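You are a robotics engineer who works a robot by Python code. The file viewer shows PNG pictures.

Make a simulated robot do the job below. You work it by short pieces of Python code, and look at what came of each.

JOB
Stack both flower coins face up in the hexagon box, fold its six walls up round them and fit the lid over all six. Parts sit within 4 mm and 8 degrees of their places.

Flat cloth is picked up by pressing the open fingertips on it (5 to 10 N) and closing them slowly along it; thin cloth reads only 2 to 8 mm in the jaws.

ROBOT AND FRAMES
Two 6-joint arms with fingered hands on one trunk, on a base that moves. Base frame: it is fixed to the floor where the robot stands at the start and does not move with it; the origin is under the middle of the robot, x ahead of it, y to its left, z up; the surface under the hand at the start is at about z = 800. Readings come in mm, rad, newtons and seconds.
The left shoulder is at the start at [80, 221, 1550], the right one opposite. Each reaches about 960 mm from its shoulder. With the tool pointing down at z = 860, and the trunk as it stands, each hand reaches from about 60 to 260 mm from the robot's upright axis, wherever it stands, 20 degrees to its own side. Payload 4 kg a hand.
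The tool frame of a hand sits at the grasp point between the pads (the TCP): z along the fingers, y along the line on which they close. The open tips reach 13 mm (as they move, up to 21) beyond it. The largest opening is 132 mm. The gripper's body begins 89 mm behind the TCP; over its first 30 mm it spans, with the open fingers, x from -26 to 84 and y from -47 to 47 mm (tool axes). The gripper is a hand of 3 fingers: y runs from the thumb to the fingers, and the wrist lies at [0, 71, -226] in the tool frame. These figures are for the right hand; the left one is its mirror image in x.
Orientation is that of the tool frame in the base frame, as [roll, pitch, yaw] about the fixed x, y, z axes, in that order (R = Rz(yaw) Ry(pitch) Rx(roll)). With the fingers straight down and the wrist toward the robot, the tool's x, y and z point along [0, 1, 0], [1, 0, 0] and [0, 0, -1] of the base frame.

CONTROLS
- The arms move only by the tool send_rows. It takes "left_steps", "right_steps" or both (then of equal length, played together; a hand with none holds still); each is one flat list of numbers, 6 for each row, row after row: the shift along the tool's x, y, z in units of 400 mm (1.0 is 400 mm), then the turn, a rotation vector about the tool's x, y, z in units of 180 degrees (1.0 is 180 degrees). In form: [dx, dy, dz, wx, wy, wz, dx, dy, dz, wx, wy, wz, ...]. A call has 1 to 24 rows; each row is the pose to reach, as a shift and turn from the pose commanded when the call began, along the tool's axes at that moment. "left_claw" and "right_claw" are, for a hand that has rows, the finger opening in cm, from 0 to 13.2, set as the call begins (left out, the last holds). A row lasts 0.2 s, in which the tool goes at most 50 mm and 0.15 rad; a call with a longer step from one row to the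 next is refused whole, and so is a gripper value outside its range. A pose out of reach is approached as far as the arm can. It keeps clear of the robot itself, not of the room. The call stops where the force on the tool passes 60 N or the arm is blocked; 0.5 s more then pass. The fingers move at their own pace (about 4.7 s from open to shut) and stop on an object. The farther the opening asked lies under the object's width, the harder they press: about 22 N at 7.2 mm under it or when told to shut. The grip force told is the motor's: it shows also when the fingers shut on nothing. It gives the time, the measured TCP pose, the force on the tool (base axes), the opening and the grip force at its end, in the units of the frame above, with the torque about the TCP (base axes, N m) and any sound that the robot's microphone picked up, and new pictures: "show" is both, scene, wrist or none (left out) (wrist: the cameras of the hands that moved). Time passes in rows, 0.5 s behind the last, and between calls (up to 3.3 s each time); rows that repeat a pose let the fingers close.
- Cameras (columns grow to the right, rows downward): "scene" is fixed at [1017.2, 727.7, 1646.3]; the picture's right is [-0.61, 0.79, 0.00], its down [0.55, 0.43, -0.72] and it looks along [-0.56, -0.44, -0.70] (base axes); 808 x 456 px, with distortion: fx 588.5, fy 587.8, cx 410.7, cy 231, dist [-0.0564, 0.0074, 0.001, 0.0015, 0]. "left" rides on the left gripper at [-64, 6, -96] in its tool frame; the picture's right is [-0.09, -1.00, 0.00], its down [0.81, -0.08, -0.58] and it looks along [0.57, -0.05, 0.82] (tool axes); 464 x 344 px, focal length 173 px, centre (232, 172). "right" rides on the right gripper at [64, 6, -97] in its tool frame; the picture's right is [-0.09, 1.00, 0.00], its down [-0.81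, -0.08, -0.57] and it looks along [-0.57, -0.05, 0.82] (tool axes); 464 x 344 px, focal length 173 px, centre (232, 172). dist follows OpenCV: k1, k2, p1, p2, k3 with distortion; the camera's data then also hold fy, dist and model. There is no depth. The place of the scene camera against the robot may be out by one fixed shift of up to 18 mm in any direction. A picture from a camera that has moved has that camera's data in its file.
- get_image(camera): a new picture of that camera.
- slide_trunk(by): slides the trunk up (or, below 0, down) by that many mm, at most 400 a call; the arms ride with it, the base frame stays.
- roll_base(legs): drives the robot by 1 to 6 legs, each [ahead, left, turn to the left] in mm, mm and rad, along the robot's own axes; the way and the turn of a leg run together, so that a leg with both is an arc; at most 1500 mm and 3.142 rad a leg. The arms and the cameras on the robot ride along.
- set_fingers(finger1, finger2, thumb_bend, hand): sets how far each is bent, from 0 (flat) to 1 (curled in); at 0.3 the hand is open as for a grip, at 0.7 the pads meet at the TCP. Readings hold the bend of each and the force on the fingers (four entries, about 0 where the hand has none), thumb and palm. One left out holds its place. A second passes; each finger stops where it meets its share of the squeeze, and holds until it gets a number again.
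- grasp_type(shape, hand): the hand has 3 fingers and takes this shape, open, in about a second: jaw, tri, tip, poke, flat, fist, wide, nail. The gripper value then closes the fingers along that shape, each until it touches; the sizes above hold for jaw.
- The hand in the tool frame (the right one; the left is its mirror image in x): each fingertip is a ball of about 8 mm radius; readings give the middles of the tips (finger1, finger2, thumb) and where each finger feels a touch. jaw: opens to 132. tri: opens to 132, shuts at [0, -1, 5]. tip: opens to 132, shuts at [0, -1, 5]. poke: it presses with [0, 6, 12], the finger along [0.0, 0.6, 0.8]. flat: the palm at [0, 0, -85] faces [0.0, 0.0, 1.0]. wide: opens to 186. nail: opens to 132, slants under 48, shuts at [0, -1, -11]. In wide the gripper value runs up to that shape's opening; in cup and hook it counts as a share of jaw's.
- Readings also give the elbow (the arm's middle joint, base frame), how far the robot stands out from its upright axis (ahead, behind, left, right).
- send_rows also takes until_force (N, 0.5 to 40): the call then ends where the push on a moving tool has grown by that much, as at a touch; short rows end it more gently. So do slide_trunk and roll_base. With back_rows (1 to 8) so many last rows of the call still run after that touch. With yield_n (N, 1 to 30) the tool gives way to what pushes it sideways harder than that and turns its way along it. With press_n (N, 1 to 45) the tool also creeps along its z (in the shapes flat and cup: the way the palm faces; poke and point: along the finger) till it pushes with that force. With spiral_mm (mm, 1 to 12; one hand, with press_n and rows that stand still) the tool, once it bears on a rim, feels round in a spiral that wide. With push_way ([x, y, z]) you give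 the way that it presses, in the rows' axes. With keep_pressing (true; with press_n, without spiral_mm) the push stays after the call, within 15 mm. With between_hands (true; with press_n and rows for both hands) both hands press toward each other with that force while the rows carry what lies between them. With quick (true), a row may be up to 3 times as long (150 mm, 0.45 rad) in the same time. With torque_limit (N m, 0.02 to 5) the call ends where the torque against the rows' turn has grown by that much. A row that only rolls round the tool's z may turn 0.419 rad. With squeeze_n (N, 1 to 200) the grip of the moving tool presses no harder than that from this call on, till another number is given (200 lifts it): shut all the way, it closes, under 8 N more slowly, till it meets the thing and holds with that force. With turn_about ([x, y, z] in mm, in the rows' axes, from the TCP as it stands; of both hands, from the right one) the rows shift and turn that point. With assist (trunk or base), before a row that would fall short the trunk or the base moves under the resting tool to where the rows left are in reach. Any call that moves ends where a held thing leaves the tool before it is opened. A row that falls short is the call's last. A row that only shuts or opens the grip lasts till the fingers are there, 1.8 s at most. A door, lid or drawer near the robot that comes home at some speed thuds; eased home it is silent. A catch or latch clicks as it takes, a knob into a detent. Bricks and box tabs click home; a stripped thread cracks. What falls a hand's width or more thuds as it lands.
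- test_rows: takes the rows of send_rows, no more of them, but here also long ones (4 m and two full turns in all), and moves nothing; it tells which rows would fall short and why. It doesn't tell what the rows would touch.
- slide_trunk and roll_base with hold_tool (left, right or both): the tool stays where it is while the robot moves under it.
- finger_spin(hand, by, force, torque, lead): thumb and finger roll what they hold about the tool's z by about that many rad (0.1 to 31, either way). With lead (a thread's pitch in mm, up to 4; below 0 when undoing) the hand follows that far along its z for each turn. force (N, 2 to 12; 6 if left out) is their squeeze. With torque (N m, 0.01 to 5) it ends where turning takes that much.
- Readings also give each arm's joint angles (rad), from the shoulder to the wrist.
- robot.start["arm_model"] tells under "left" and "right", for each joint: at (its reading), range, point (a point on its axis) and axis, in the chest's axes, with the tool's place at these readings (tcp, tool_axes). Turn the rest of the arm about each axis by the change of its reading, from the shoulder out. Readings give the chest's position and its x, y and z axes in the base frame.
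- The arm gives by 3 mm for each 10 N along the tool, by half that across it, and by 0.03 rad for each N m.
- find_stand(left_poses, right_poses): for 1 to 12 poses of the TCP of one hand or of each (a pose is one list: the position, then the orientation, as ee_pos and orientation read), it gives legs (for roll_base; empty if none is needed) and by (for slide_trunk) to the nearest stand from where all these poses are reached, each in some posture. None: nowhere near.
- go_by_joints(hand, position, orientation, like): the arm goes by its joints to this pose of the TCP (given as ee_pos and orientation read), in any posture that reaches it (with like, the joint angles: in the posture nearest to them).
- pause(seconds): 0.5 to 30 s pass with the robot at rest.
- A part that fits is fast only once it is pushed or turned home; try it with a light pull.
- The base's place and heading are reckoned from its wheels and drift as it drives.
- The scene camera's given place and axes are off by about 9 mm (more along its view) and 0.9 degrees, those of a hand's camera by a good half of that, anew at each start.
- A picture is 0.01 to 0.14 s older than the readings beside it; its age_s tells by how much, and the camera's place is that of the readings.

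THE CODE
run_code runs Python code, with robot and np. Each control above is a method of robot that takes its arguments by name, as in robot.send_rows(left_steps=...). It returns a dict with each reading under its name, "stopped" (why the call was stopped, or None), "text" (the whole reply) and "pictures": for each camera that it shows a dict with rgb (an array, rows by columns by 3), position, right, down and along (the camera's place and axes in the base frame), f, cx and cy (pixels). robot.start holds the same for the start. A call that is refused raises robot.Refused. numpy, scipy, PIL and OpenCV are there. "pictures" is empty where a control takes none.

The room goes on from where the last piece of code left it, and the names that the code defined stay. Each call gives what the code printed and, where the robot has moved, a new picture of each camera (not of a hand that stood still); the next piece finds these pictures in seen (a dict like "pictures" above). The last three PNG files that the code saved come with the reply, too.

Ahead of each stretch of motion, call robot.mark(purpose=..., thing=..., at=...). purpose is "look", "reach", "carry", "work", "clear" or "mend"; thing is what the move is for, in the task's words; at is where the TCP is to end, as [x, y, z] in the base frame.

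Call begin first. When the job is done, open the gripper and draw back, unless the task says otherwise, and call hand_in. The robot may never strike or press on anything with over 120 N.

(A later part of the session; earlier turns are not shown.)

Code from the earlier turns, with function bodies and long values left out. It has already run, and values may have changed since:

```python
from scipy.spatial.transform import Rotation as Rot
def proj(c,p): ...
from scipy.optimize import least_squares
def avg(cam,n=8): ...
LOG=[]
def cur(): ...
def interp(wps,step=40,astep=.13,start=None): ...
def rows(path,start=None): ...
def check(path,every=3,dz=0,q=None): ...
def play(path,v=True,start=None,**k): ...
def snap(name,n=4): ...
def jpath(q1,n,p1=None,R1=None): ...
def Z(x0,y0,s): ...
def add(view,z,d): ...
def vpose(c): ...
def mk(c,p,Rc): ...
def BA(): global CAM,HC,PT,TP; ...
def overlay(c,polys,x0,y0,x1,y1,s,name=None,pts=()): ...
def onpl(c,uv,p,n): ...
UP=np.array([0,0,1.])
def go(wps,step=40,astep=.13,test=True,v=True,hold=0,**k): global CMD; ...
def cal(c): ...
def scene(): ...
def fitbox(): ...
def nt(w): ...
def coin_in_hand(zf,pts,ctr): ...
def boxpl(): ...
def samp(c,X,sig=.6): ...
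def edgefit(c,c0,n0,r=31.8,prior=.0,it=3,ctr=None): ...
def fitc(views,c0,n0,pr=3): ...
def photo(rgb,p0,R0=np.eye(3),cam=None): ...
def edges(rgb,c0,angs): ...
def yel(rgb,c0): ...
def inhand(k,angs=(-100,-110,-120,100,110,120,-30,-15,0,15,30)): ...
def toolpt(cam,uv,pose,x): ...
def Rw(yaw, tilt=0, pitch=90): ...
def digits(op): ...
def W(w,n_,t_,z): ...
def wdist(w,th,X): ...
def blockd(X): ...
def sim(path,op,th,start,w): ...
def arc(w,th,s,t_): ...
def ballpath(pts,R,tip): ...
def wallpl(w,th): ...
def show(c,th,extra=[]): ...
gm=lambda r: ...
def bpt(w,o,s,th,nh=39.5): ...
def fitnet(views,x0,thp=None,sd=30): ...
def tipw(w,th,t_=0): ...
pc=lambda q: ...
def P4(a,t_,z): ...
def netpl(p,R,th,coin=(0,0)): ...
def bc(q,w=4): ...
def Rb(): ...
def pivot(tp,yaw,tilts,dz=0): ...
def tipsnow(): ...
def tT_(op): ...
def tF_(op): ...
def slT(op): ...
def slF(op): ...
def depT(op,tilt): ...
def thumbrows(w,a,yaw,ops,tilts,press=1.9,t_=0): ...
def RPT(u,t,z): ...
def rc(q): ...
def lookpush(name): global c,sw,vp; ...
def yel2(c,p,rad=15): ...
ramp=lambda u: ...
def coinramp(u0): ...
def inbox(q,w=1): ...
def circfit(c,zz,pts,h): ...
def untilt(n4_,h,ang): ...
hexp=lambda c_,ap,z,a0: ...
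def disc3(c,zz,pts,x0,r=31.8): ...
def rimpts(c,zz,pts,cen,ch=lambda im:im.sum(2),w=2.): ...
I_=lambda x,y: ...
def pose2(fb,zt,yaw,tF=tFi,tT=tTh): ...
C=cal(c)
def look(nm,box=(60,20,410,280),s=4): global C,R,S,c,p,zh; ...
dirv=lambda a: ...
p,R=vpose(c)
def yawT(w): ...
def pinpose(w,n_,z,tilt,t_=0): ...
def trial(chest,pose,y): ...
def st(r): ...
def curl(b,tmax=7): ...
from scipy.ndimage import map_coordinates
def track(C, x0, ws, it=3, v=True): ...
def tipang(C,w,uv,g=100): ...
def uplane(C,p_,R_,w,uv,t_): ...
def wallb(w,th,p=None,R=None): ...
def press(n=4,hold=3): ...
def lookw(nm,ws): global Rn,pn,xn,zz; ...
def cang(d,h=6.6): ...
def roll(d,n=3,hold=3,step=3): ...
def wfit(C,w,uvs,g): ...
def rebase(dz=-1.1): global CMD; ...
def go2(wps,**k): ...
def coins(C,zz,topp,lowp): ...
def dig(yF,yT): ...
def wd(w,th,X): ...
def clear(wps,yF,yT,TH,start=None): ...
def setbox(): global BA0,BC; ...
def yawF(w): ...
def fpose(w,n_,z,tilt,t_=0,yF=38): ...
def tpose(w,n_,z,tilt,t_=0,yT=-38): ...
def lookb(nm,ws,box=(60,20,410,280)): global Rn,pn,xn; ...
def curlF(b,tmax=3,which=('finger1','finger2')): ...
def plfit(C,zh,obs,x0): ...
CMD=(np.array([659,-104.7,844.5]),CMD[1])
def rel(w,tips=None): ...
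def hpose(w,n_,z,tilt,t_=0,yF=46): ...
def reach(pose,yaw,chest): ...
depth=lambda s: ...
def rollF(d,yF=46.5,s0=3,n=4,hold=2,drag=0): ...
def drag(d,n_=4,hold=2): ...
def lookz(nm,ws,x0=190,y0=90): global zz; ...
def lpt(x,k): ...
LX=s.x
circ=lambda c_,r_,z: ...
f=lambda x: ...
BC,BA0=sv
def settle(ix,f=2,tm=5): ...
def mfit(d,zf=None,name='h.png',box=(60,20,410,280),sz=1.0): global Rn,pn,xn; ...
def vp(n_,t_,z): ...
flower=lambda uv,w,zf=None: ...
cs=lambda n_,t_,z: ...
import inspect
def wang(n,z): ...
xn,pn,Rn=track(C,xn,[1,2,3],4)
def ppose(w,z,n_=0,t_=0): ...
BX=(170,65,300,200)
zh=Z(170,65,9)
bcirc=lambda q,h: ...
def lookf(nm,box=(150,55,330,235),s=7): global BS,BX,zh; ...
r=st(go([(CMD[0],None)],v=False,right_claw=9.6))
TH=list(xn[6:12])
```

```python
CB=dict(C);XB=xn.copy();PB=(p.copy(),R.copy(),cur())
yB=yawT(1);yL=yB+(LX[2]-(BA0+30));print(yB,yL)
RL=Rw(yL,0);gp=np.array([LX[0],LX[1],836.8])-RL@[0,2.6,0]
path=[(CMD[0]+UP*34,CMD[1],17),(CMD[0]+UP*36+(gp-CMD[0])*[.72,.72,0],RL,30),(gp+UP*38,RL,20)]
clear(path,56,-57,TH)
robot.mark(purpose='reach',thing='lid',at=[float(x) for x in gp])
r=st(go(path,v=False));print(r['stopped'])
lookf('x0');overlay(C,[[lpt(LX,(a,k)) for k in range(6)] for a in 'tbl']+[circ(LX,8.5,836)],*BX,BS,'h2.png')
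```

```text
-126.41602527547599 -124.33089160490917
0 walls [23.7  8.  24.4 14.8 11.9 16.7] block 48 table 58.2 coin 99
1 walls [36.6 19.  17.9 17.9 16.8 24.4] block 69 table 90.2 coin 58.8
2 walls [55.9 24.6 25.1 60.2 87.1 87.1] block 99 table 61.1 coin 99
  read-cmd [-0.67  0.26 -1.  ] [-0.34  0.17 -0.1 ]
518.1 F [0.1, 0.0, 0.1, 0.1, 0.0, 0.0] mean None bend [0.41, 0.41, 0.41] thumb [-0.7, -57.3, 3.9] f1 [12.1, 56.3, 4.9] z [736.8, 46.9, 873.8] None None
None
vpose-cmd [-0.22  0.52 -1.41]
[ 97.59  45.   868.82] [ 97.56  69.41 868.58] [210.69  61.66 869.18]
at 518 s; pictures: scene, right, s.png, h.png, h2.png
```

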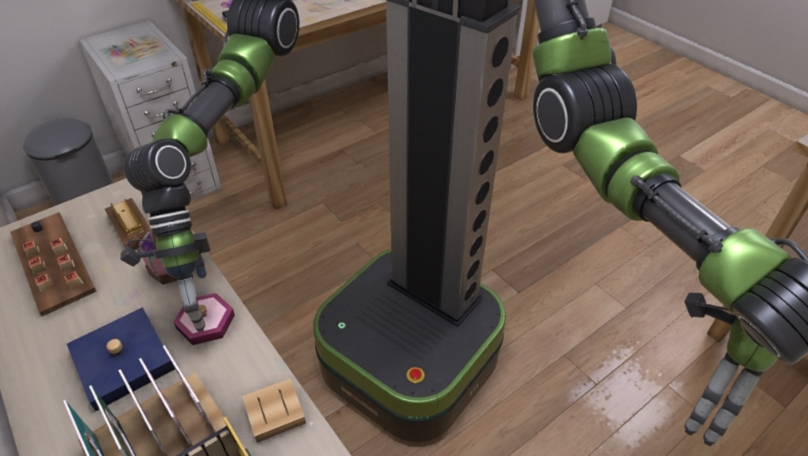

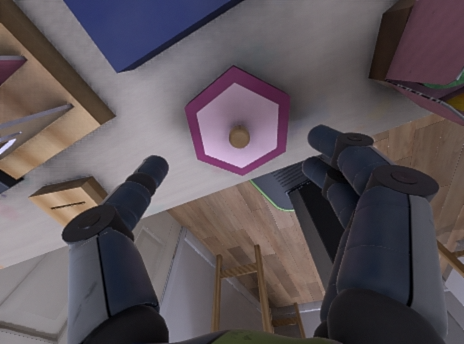

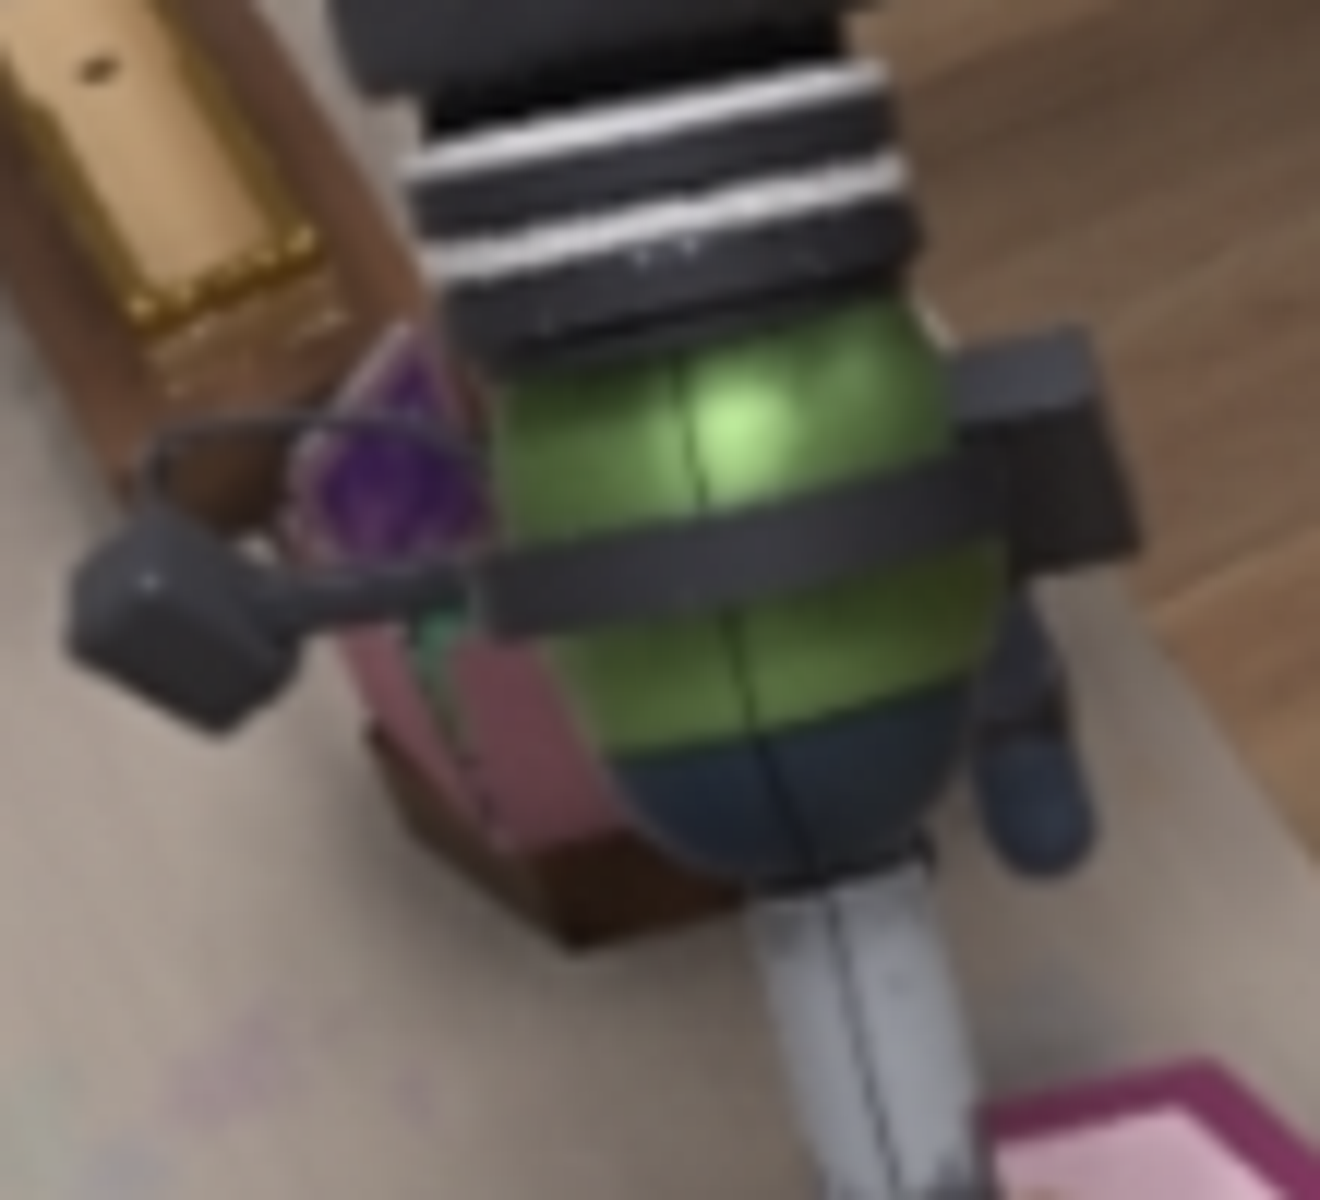

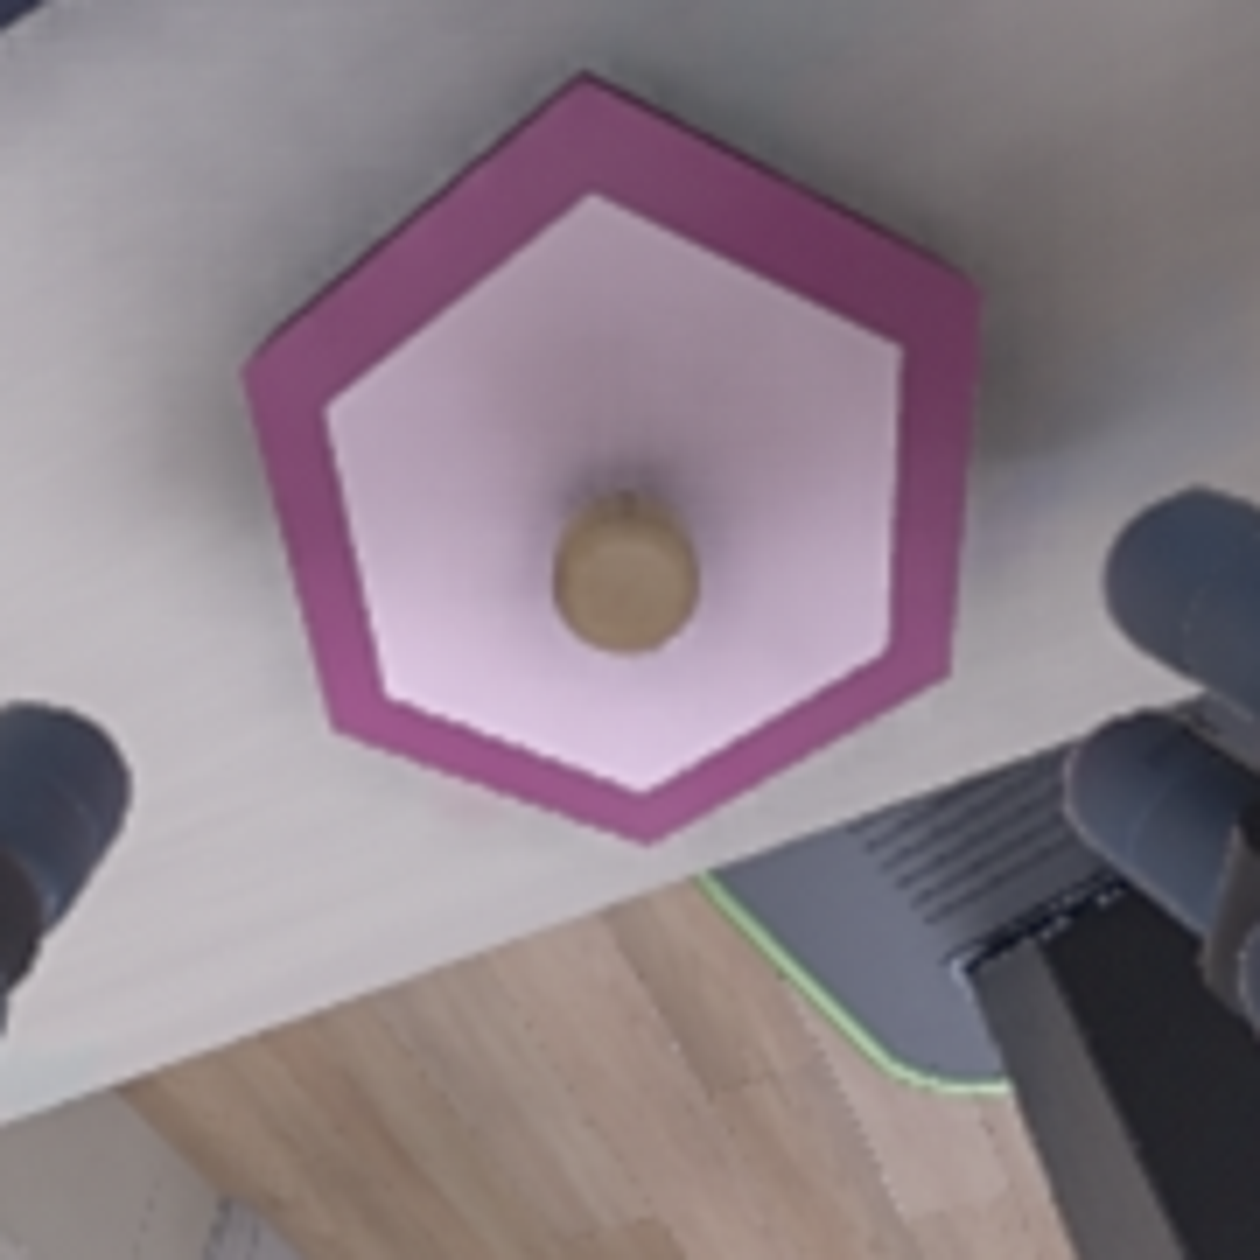

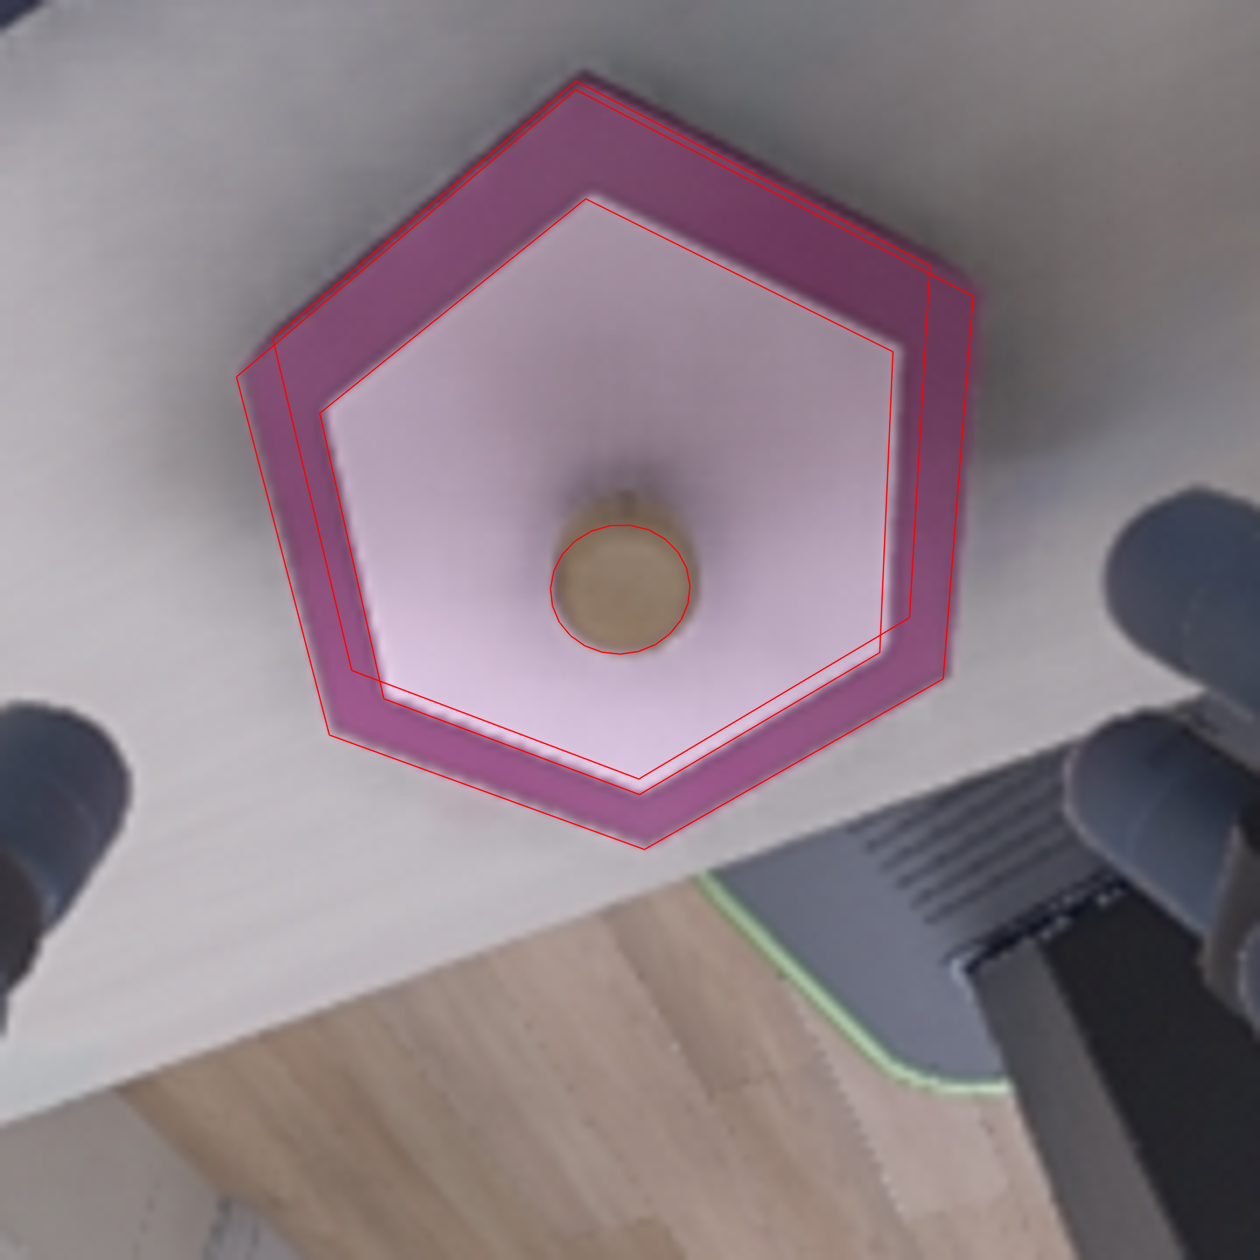

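```python
def lhex(ap,z): return np.array([[ap/.866025*np.cos(np.radians(60*k)),ap/.866025*np.sin(np.radians(60*k)),z] for k in range(6)])
def lidtrack(C,pl,Rl,wt=1,it=4):
    im=C['rgb'].astype(float);g_=im[...,1]/(im[...,0]+1);A=[];B=[];K=[]
    for kk,q in enumerate((lhex(35.46,.3),lhex(44.7,0))):
        for i in range(6):
            for u in np.linspace(.08,.92,12): A.append(q[i]+(q[(i+1)%6]-q[i])*u);B.append(q[i]+(q[(i+1)%6]-q[i])*(u+.01));K.append(kk)
    A=np.array(A);B=np.array(B);K=np.array(K);x=np.r_[pl,0,0,0];un=lambda x:(x[:3],Rot.from_rotvec(x[3:]).as_matrix()@Rl)
    for k in range(it):
        p_,R_=un(x);a=proj(C,p_+A@R_.T);d=proj(C,p_+B@R_.T)-a;d/=np.linalg.norm(d,axis=1)[:,None];n=d[:,::-1]*[1,-1]
        s=np.arange(-1,1.001,.04)*(4,3,2.2)[min(k,2)];X=a[:,None]+s[None,:,None]*n[:,None]
        g=map_coordinates(im[...,1],[X[...,1],X[...,0]],order=1);rr=map_coordinates(im[...,0],[X[...,1],X[...,0]],order=1);bb=map_coordinates(im[...,2],[X[...,1],X[...,0]],order=1)
        e=g[:,-1]-g[:,0];f=np.clip((g-g[:,:1])/(e[:,None]+1e-9),0,1);o=s[-1]-f.mean(1)*2*s[-1]
        ok=(abs(e)>30)&((rr/bb).min(1)>.95)&(rr.min(1)>.88*rr[:,[0,-1]].min(1))&((g/rr)[:,[0,-1]].min(1)<.72)&((g/rr)[:,[0,-1]].max(1)>.8);tg=a+n*o[:,None]
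        def res(y):
            p_,R_=un(y);return np.r_[((proj(C,p_+A[ok]@R_.T)-tg[ok])*n[ok]).sum(1),y[3:5]*wt]
        sol=least_squares(res,x,loss='cauchy',f_scale=.4,x_scale='jac');x=sol.x
    p_,R_=un(x);print('lid',p_,'rpy',Rot.from_matrix(R_).as_euler('xyz',degrees=True),'n',[(ok&(K==j)).sum() for j in(0,1)],'mad',np.median(abs(sol.fun)).round(2));return p_,R_
lidp=lambda pl,Rl:[list(pl+lhex(a,z)@Rl.T) for a,z in((35.46,.3),(44.7,0),(44.5,-19.5))]
pl,Rl=lidtrack(C,np.array([736,44.5,819.5]),Rot.from_euler('z',25.67,degrees=True).as_matrix())
print('in tool',R.T@(pl-p),R.T@Rl[:,2])
rebase(0);gp=pl+UP*17-RL@[0,2.8,0];print(gp)
r=st(go([(gp,RL,7)],v=False,hold=3,right_claw=3.4));print(r['stopped'],r['right_opening'])
lookf('x1');pl,Rl=lidtrack(C,pl,Rl);print('in tool',R.T@(pl-p),R.T@Rl[:,2]);overlay(C,lidp(pl,Rl),*BX,BS,'h2.png')
```

```text
lid [736.19  43.44 820.37] rpy [-0.34  0.05 25.55] n [np.int64(72), np.int64(43)] mad 0.08
in tool [ 1.16  3.37 53.05] [-0.  0. -1.]
[737.77  45.76 837.37]
  read-cmd [0.83 1.44 1.13] [0.33 0.12 0.07]
520.1 F [0.0, 0.0, 0.1, 0.0, 0.0, 0.1] mean [-0.1, -0.13, -0.24] bend [0.6, 0.59, 0.6] thumb [0.1, -26.1, 4.2] f1 [12.0, 25.4, 5.2] z [738.6, 47.2, 838.5] None None
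None 34.6
vpose-cmd [0.66 1.68 1.39]
[129.46  45.36 833.38] [127.4   69.5  834.38] [180.5   59.09 834.68] lid [736.3   43.35 819.85] rpy [-0.17 -0.15 25.59] n [np.int64(49), np.int64(27)] mad 0.09
in tool [ 0.63  4.67 18.87] [-0.01 -0.   -1.  ]
at 520 s; pictures: scene, right, s.png, h.png, h2.png
```

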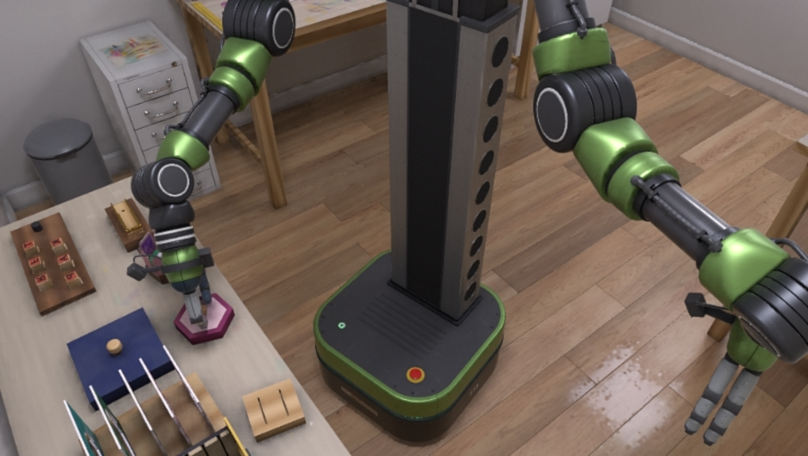

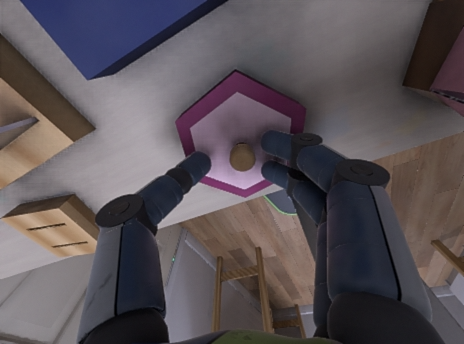

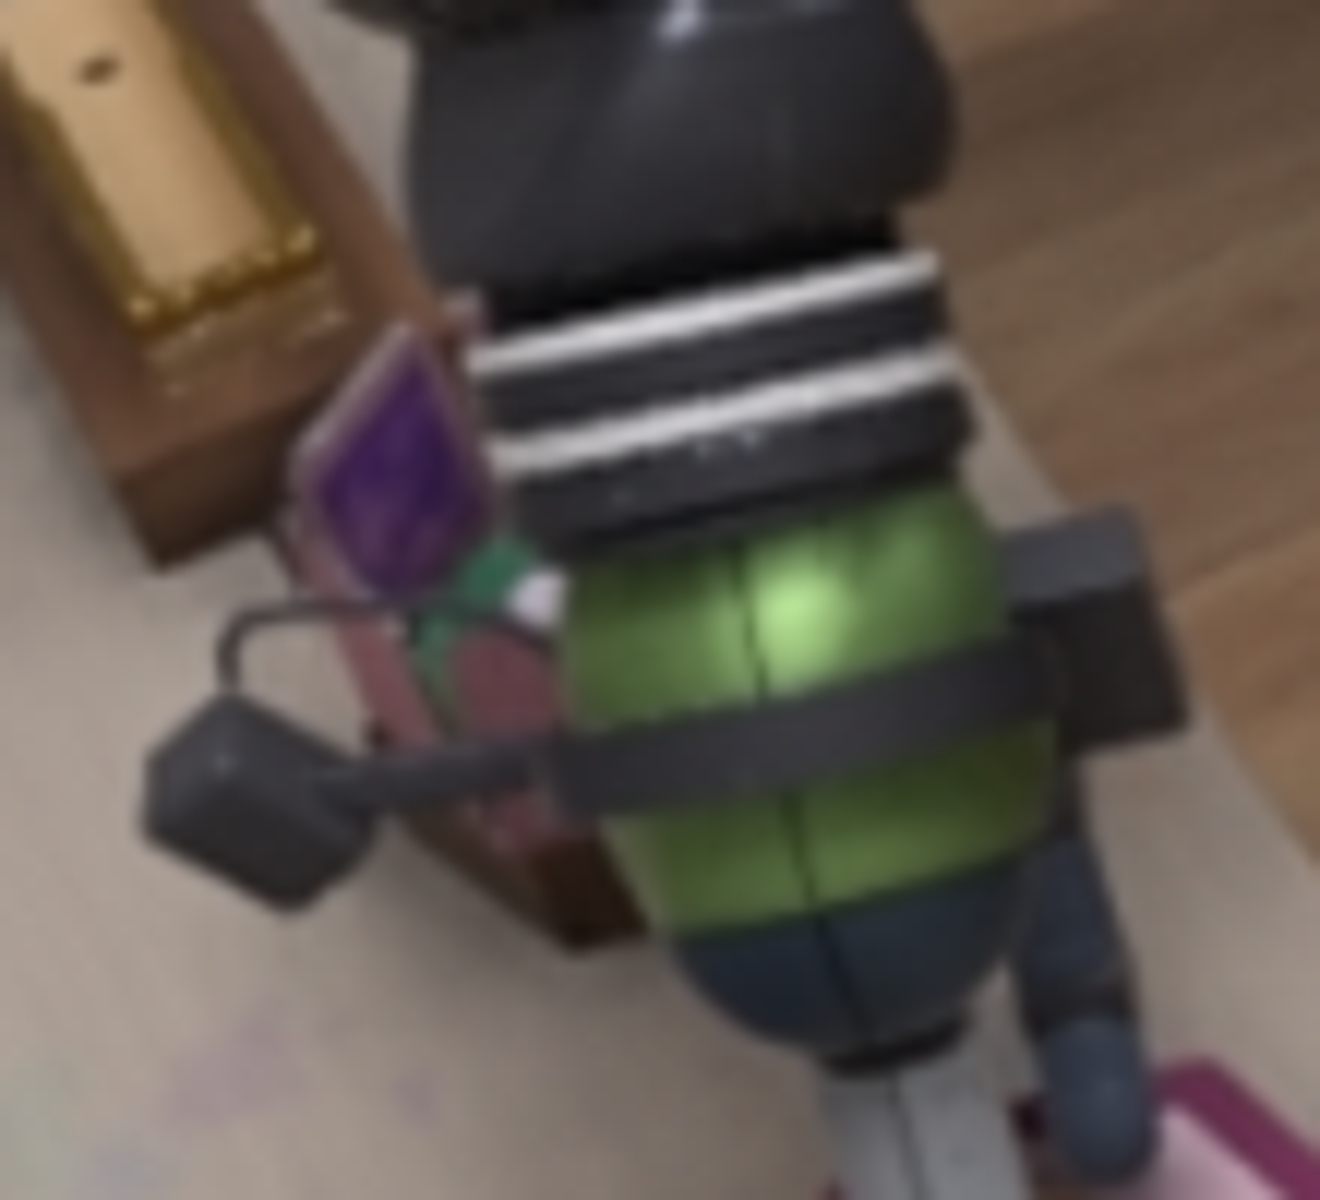

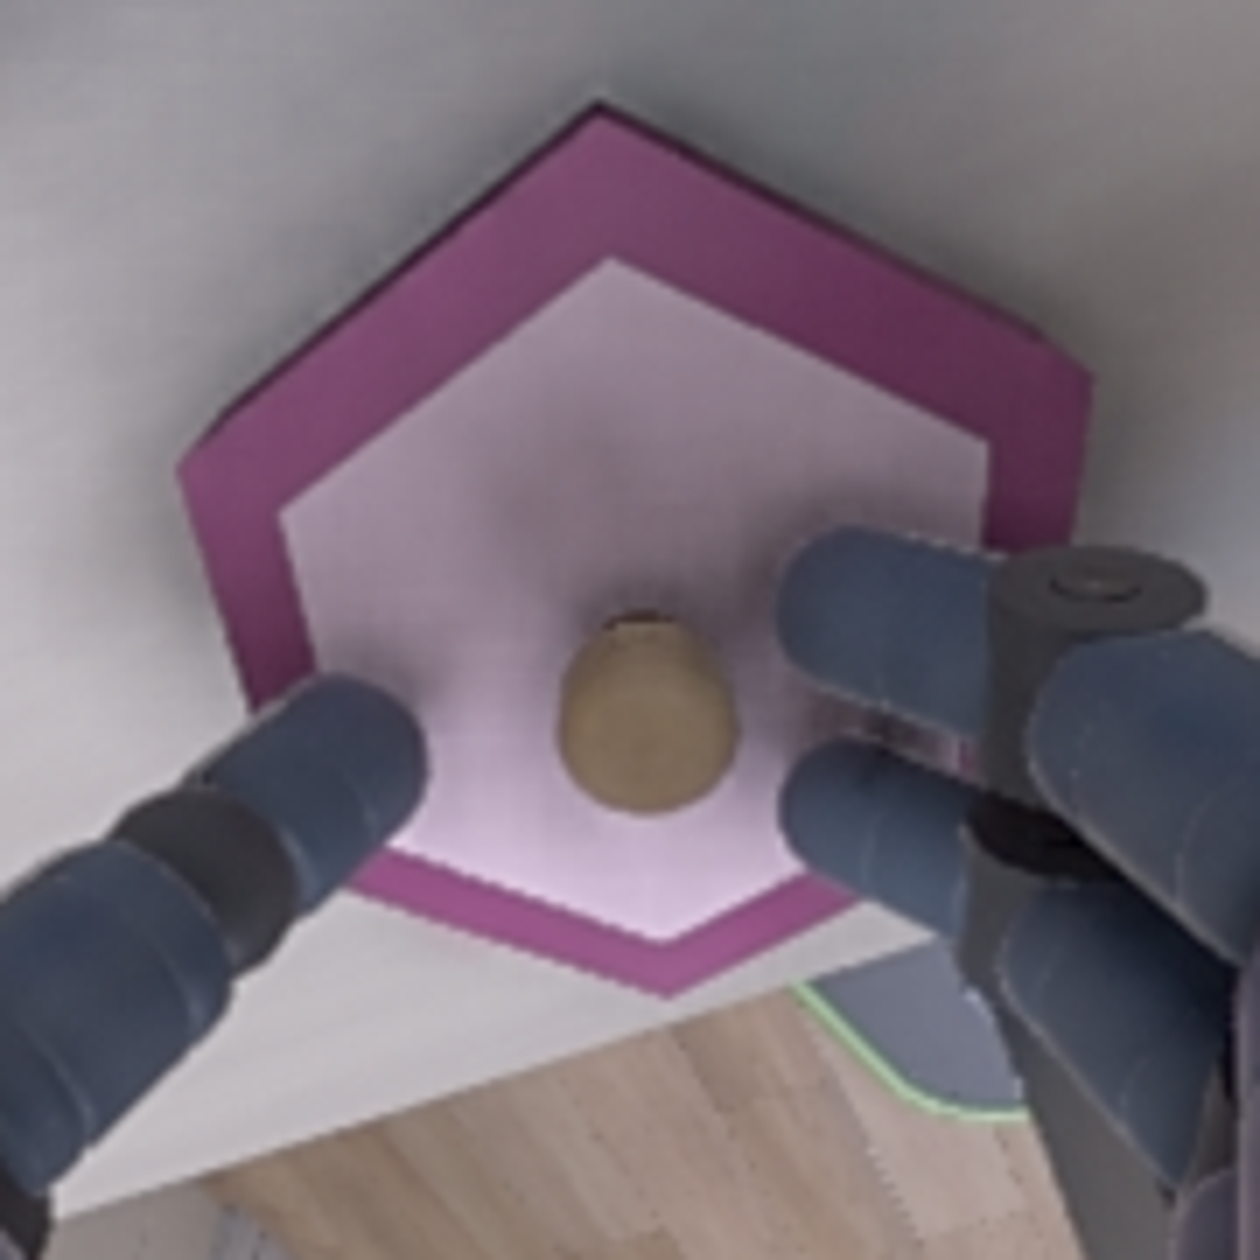

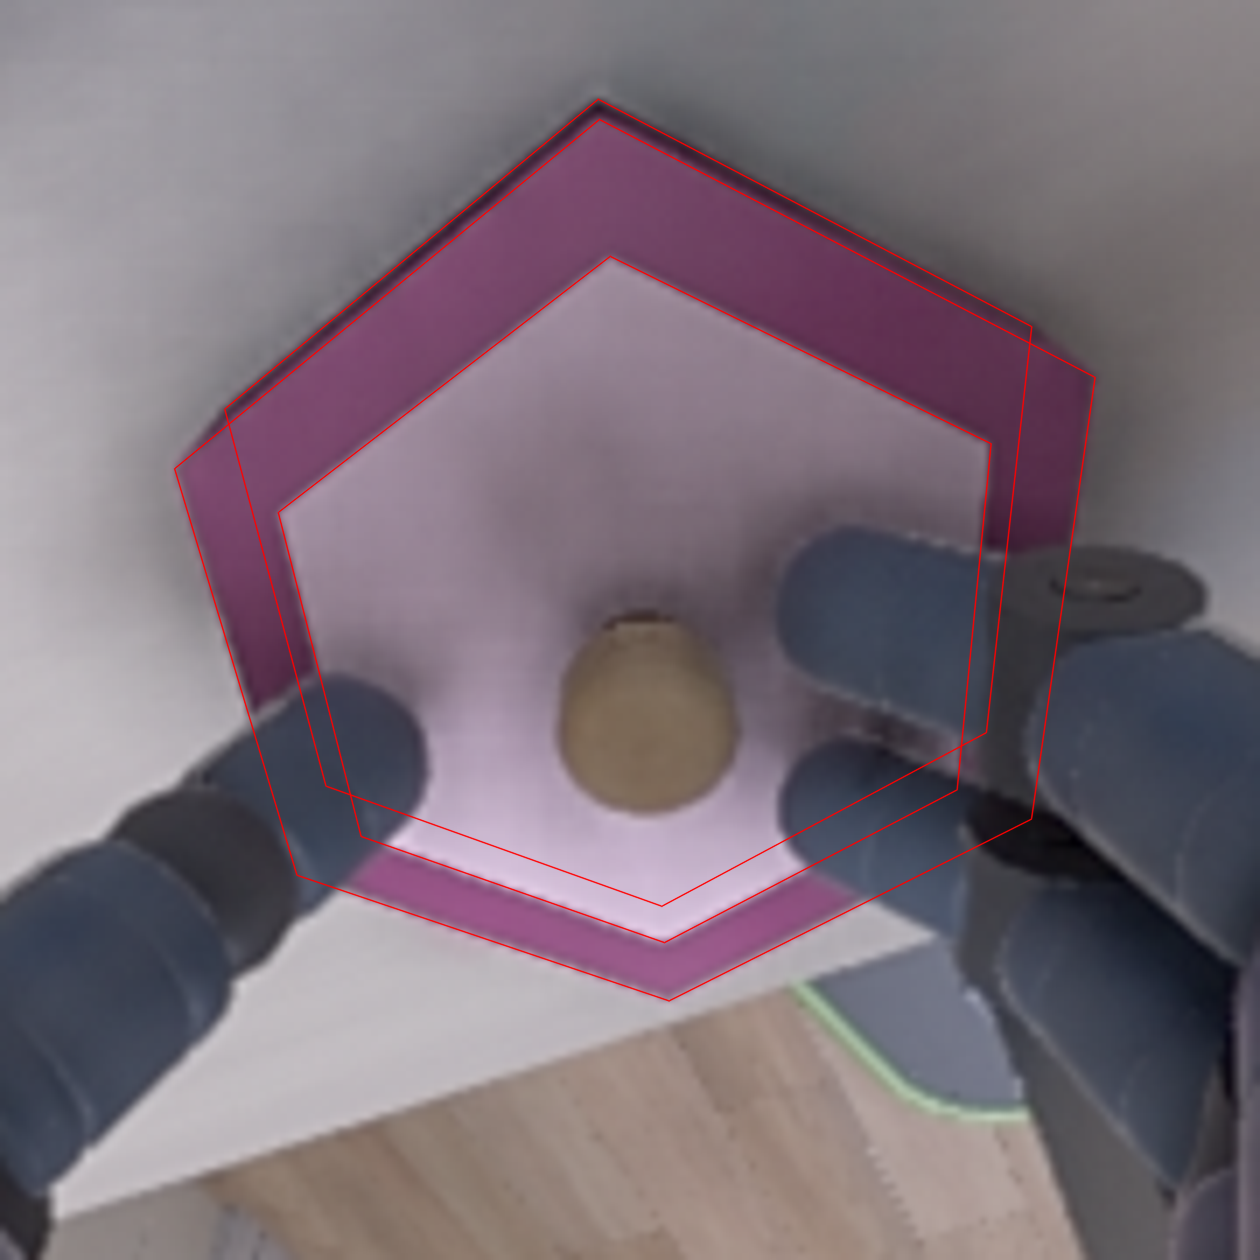

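```python
r=st(go([(CMD[0]+RL@[.5,1.5,1.2],None)],v=False,hold=4,right_claw=0,squeeze_n=10));print(r['stopped'],r['right_opening'],r['right_gripper_force'],r['right_fingertips'],r.get('right_touch'))
lookf('x2');pl,Rl=lidtrack(C,pl,Rl);print('in tool',R.T@(pl-p),R.T@Rl[:,2]);overlay(C,lidp(pl,Rl),*BX,BS,'h2.png')
```

```text
read-cmd [0.07 1.96 0.73] [0.33 0.12 0.07]
521.7 F [3.1, 2.3, 0.0, 0.0, 5.3, 0.0] mean [-0.07, 0.01, 0.18] bend [0.66, 0.68, 0.68] thumb [-0.1, -12.6, 4.4] f1 [11.4, 14.4, 5.4] z [737.4, 46.2, 836.9] None None
None 8.3 7.2 [[11.4, 14.4, 5.4], [-12.2, 11.0, 4.7], [-0.1, -12.6, 4.4]] [[8.3, 10.1, 5.6], [-6.4, 8.3, 6.1], [0.5, -5.0, 3.8]]
vpose-cmd [-0.4   2.45  0.98]
[138.96  47.09 831.64] [141.48  70.79 832.46] [165.51  59.57 832.81] lid [736.44  43.54 820.32] rpy [-0.14 -0.11 25.69] n [np.int64(45), np.int64(25)] mad 0.06
in tool [ 1.44  2.95 16.82] [-0.01 -0.   -1.  ]
at 522 s; pictures: scene, right, s.png, h.png, h2.png
```

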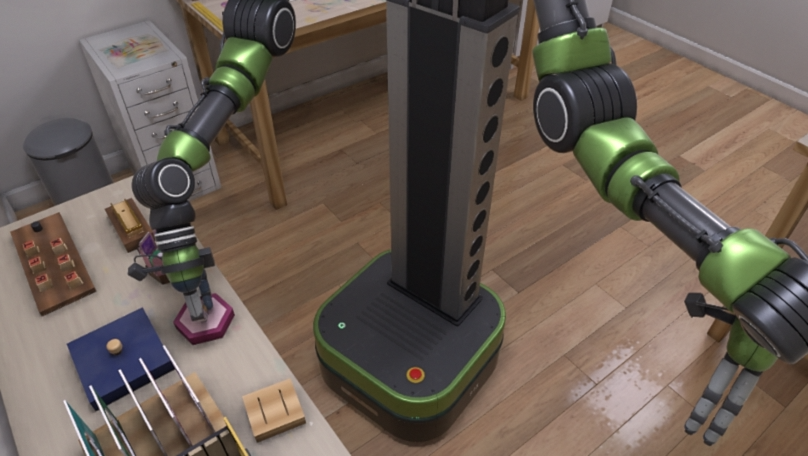

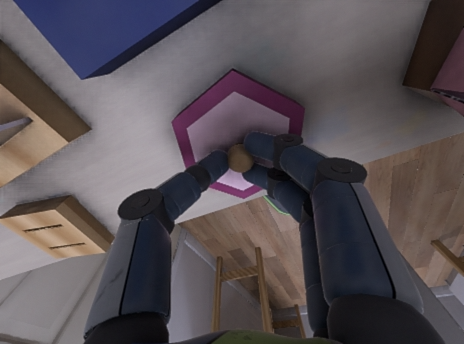

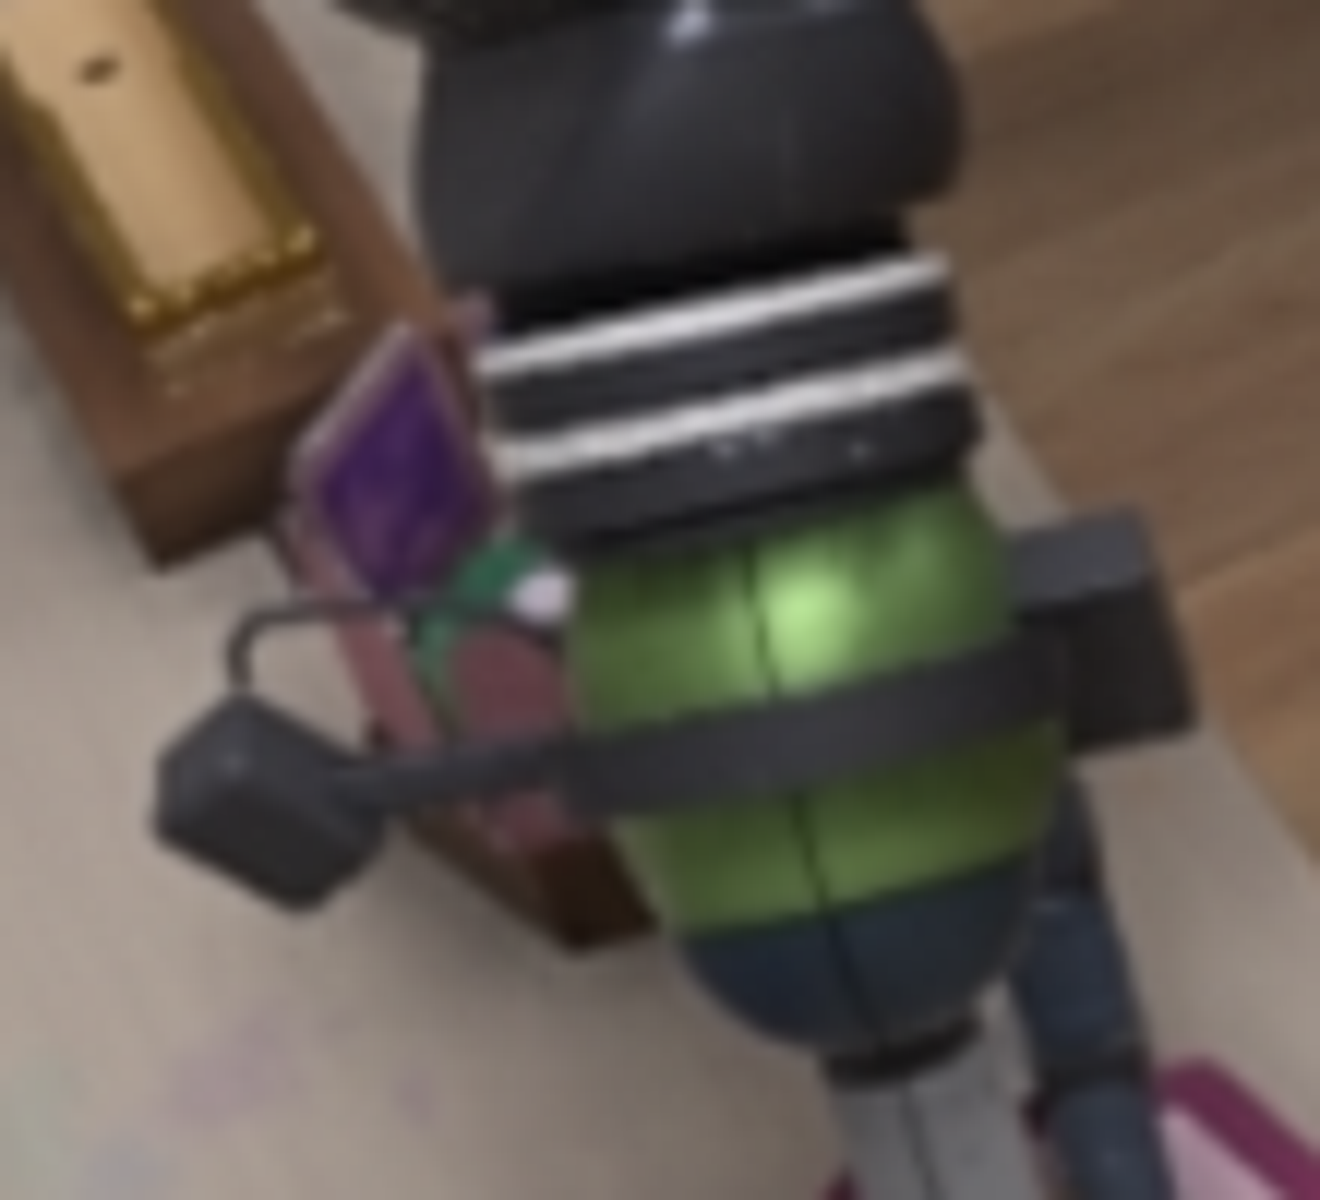

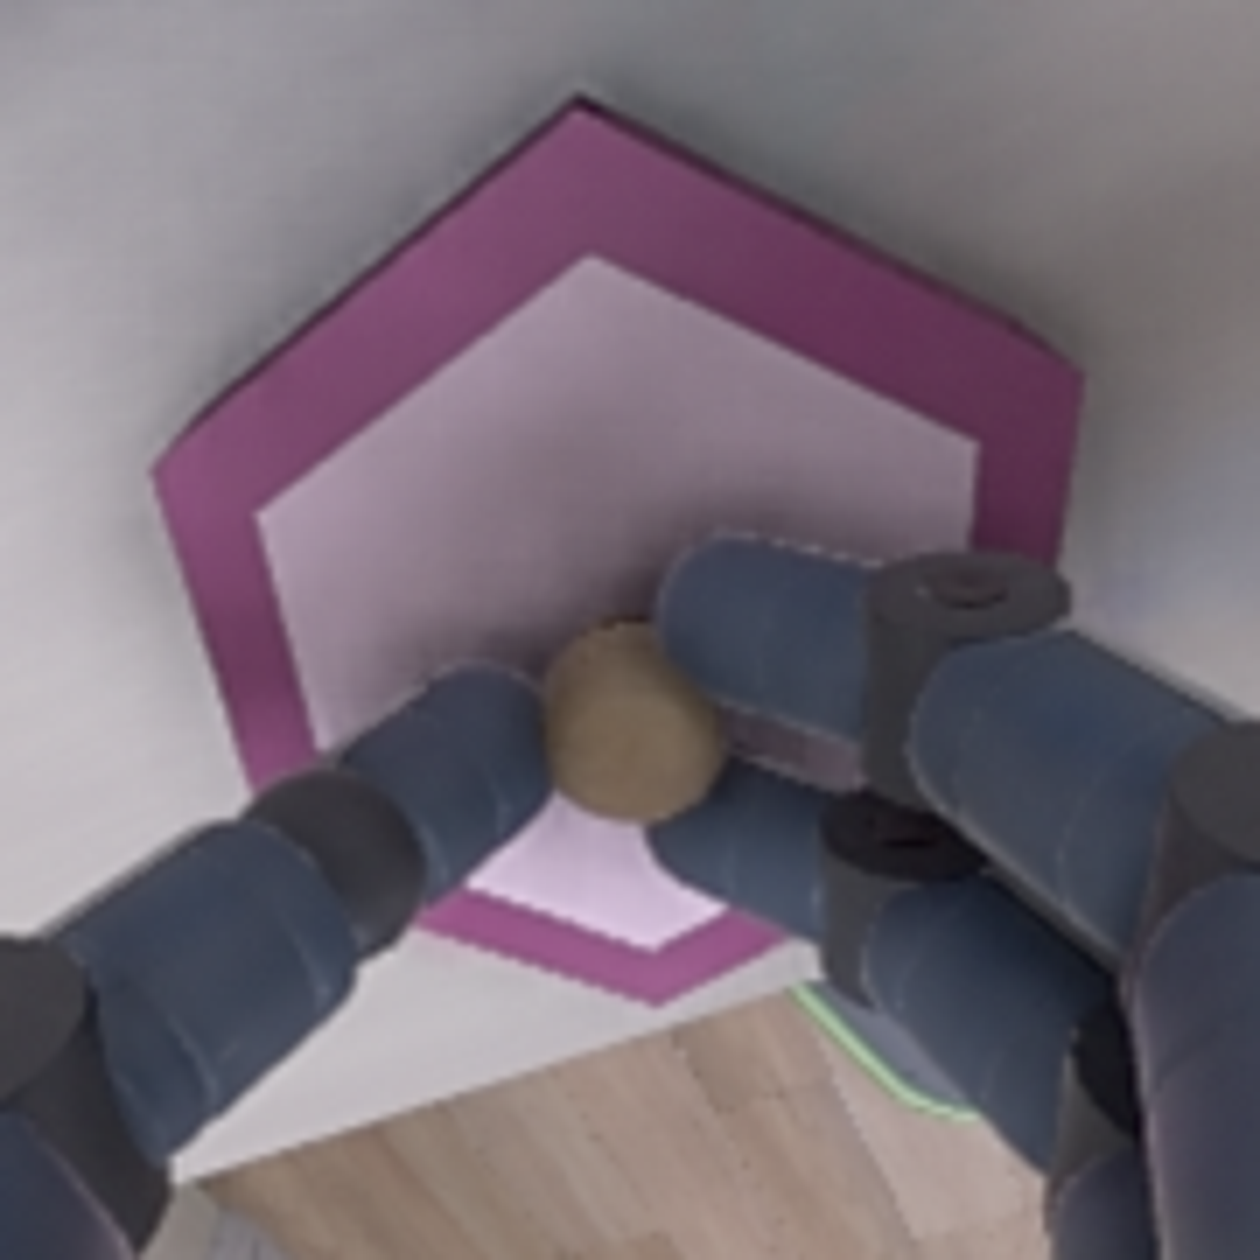

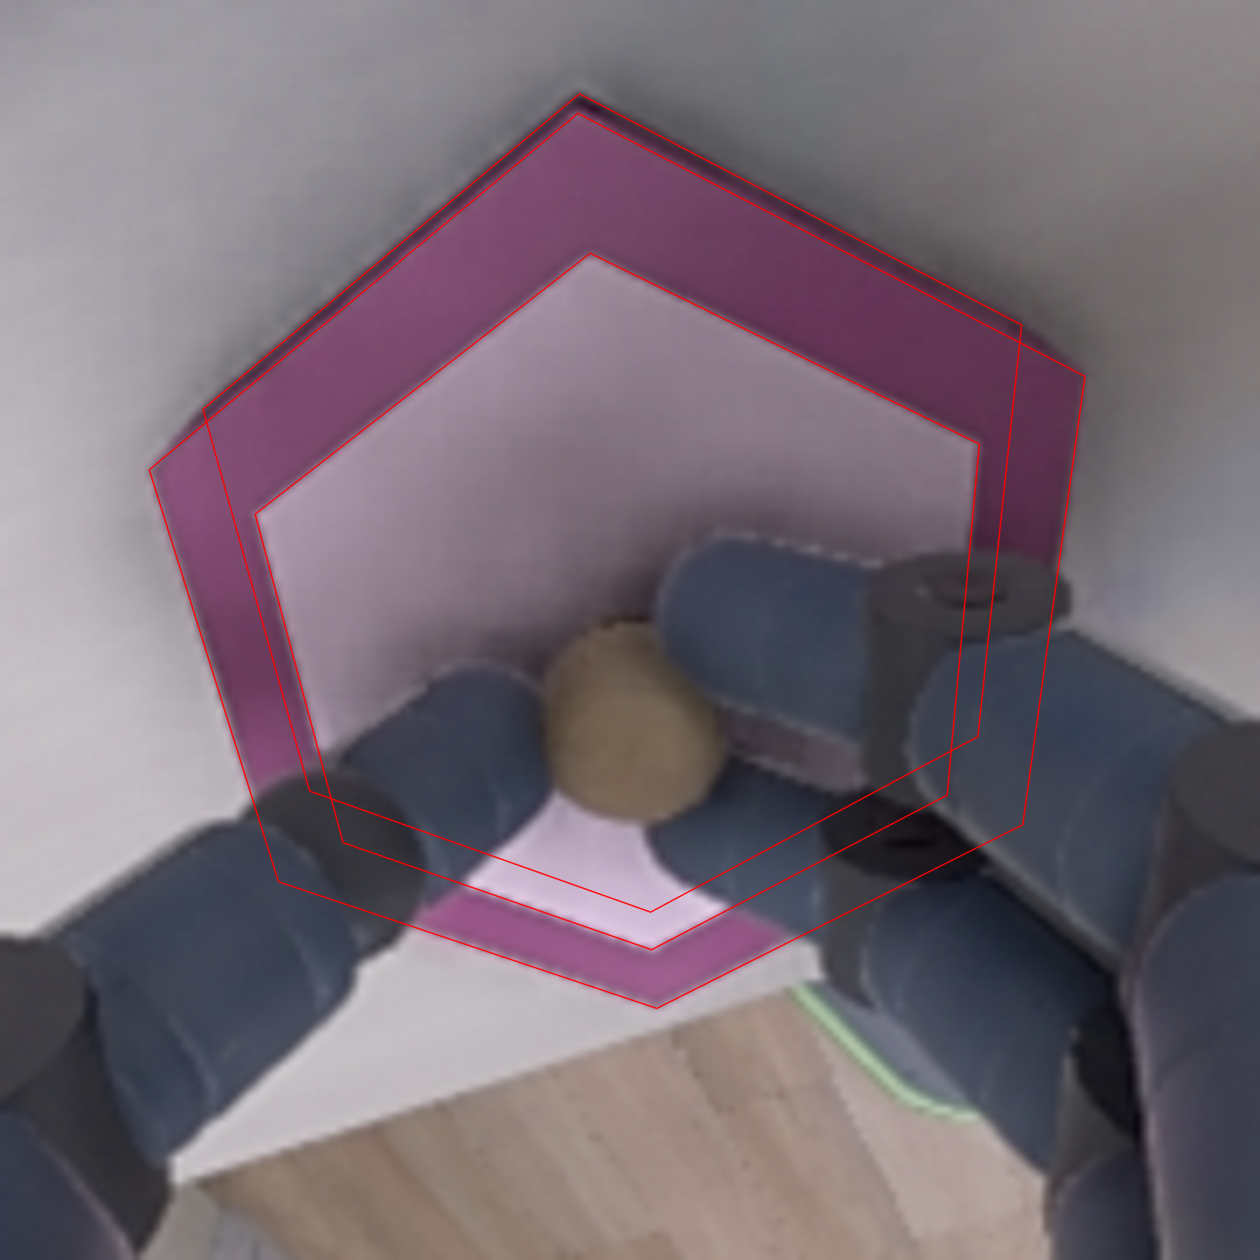

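```python
def sethand():
    global pT,RT;pT=R.T@(pl-p);RT=R.T@Rl;print('in tool',pT,RT[:,2],np.degrees(np.arctan2(RT[1,0],RT[0,0])))
sethand()
ZW=874.5
def lpose(s,m,h,ph):
    n1,t1=nt(1);Rl_=Rot.from_rotvec(-n1*np.radians(ph)).as_matrix()@Rot.from_euler('z',BA0+30,degrees=True).as_matrix()
    top=np.array([BC[0],BC[1],ZW+h])+t1*s+n1*m+Rl_[:,2]*19.5;R_=Rl_@RT.T;return top-R_@pT,R_
q=lpose(14,1,16,10);print(nt(1),q[0],[inbox(x,1) for x in lidp(q[0]+q[1]@pT,q[1]@RT)[2]])
rebase(0)
path=[(CMD[0]+UP*10,CMD[1],10),(CMD[0]+UP*62+[-6,-18,0],CMD[1],30),(*lpose(40,100,22,2),25),(*lpose(22,25,22,8),25),(*lpose(14,1,16,10),13)]
robot.mark(purpose='carry',thing='lid',at=[float(x) for x in lpose(0,0,-18,0)[0]])
r=st(go(path[:2],v=False));print(r['stopped'],r['right_opening'])
lookf('x3');pl,Rl=lidtrack(C,p+R@pT,R@RT);sethand()
```

```text
in tool [ 1.44  2.95 16.82] [-0.01 -0.   -1.  ] -59.99092265572693
(array([0.59, 0.8 , 0.  ]), array([-0.8 ,  0.59,  0.  ])) [678.56 -95.43 926.06] [array([ 45.5 , -11.3 ,  68.65]), array([45.5 , 39.3 , 59.72]), array([ 1.  , 64.6 , 55.26]), array([-43.5 ,  39.3 ,  59.72]), array([-43.5 , -11.3 ,  68.65]), array([  1.  , -36.6 ,  73.11])]
  read-cmd [-0.24 -0.39  1.35] [ 0.3  -0.01 -0.12]
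523.0 F [6.1, 4.3, 0.0, 0.1, 8.7, 0.0] mean None bend [0.66, 0.69, 0.68] thumb [0.4, -11.0, 3.0] f1 [11.4, 14.4, 5.4] z [730.7, 28.3, 900.5] None None
None 8.2
vpose-cmd [-0.74 -0.78  1.05]
[119.83  41.39 894.66] [122.39  65.09 895.47] [144.81  53.27 897.27] lid [729.57  24.52 883.5 ] rpy [ 1.99 -1.64 27.24] n [np.int64(44), np.int64(35)] mad 0.1
in tool [ 1.46  3.25 16.67] [ 0.01  0.04 -1.  ] -61.635499158695005
at 523 s; pictures: scene, right, s.png, h.png, h2.png
```

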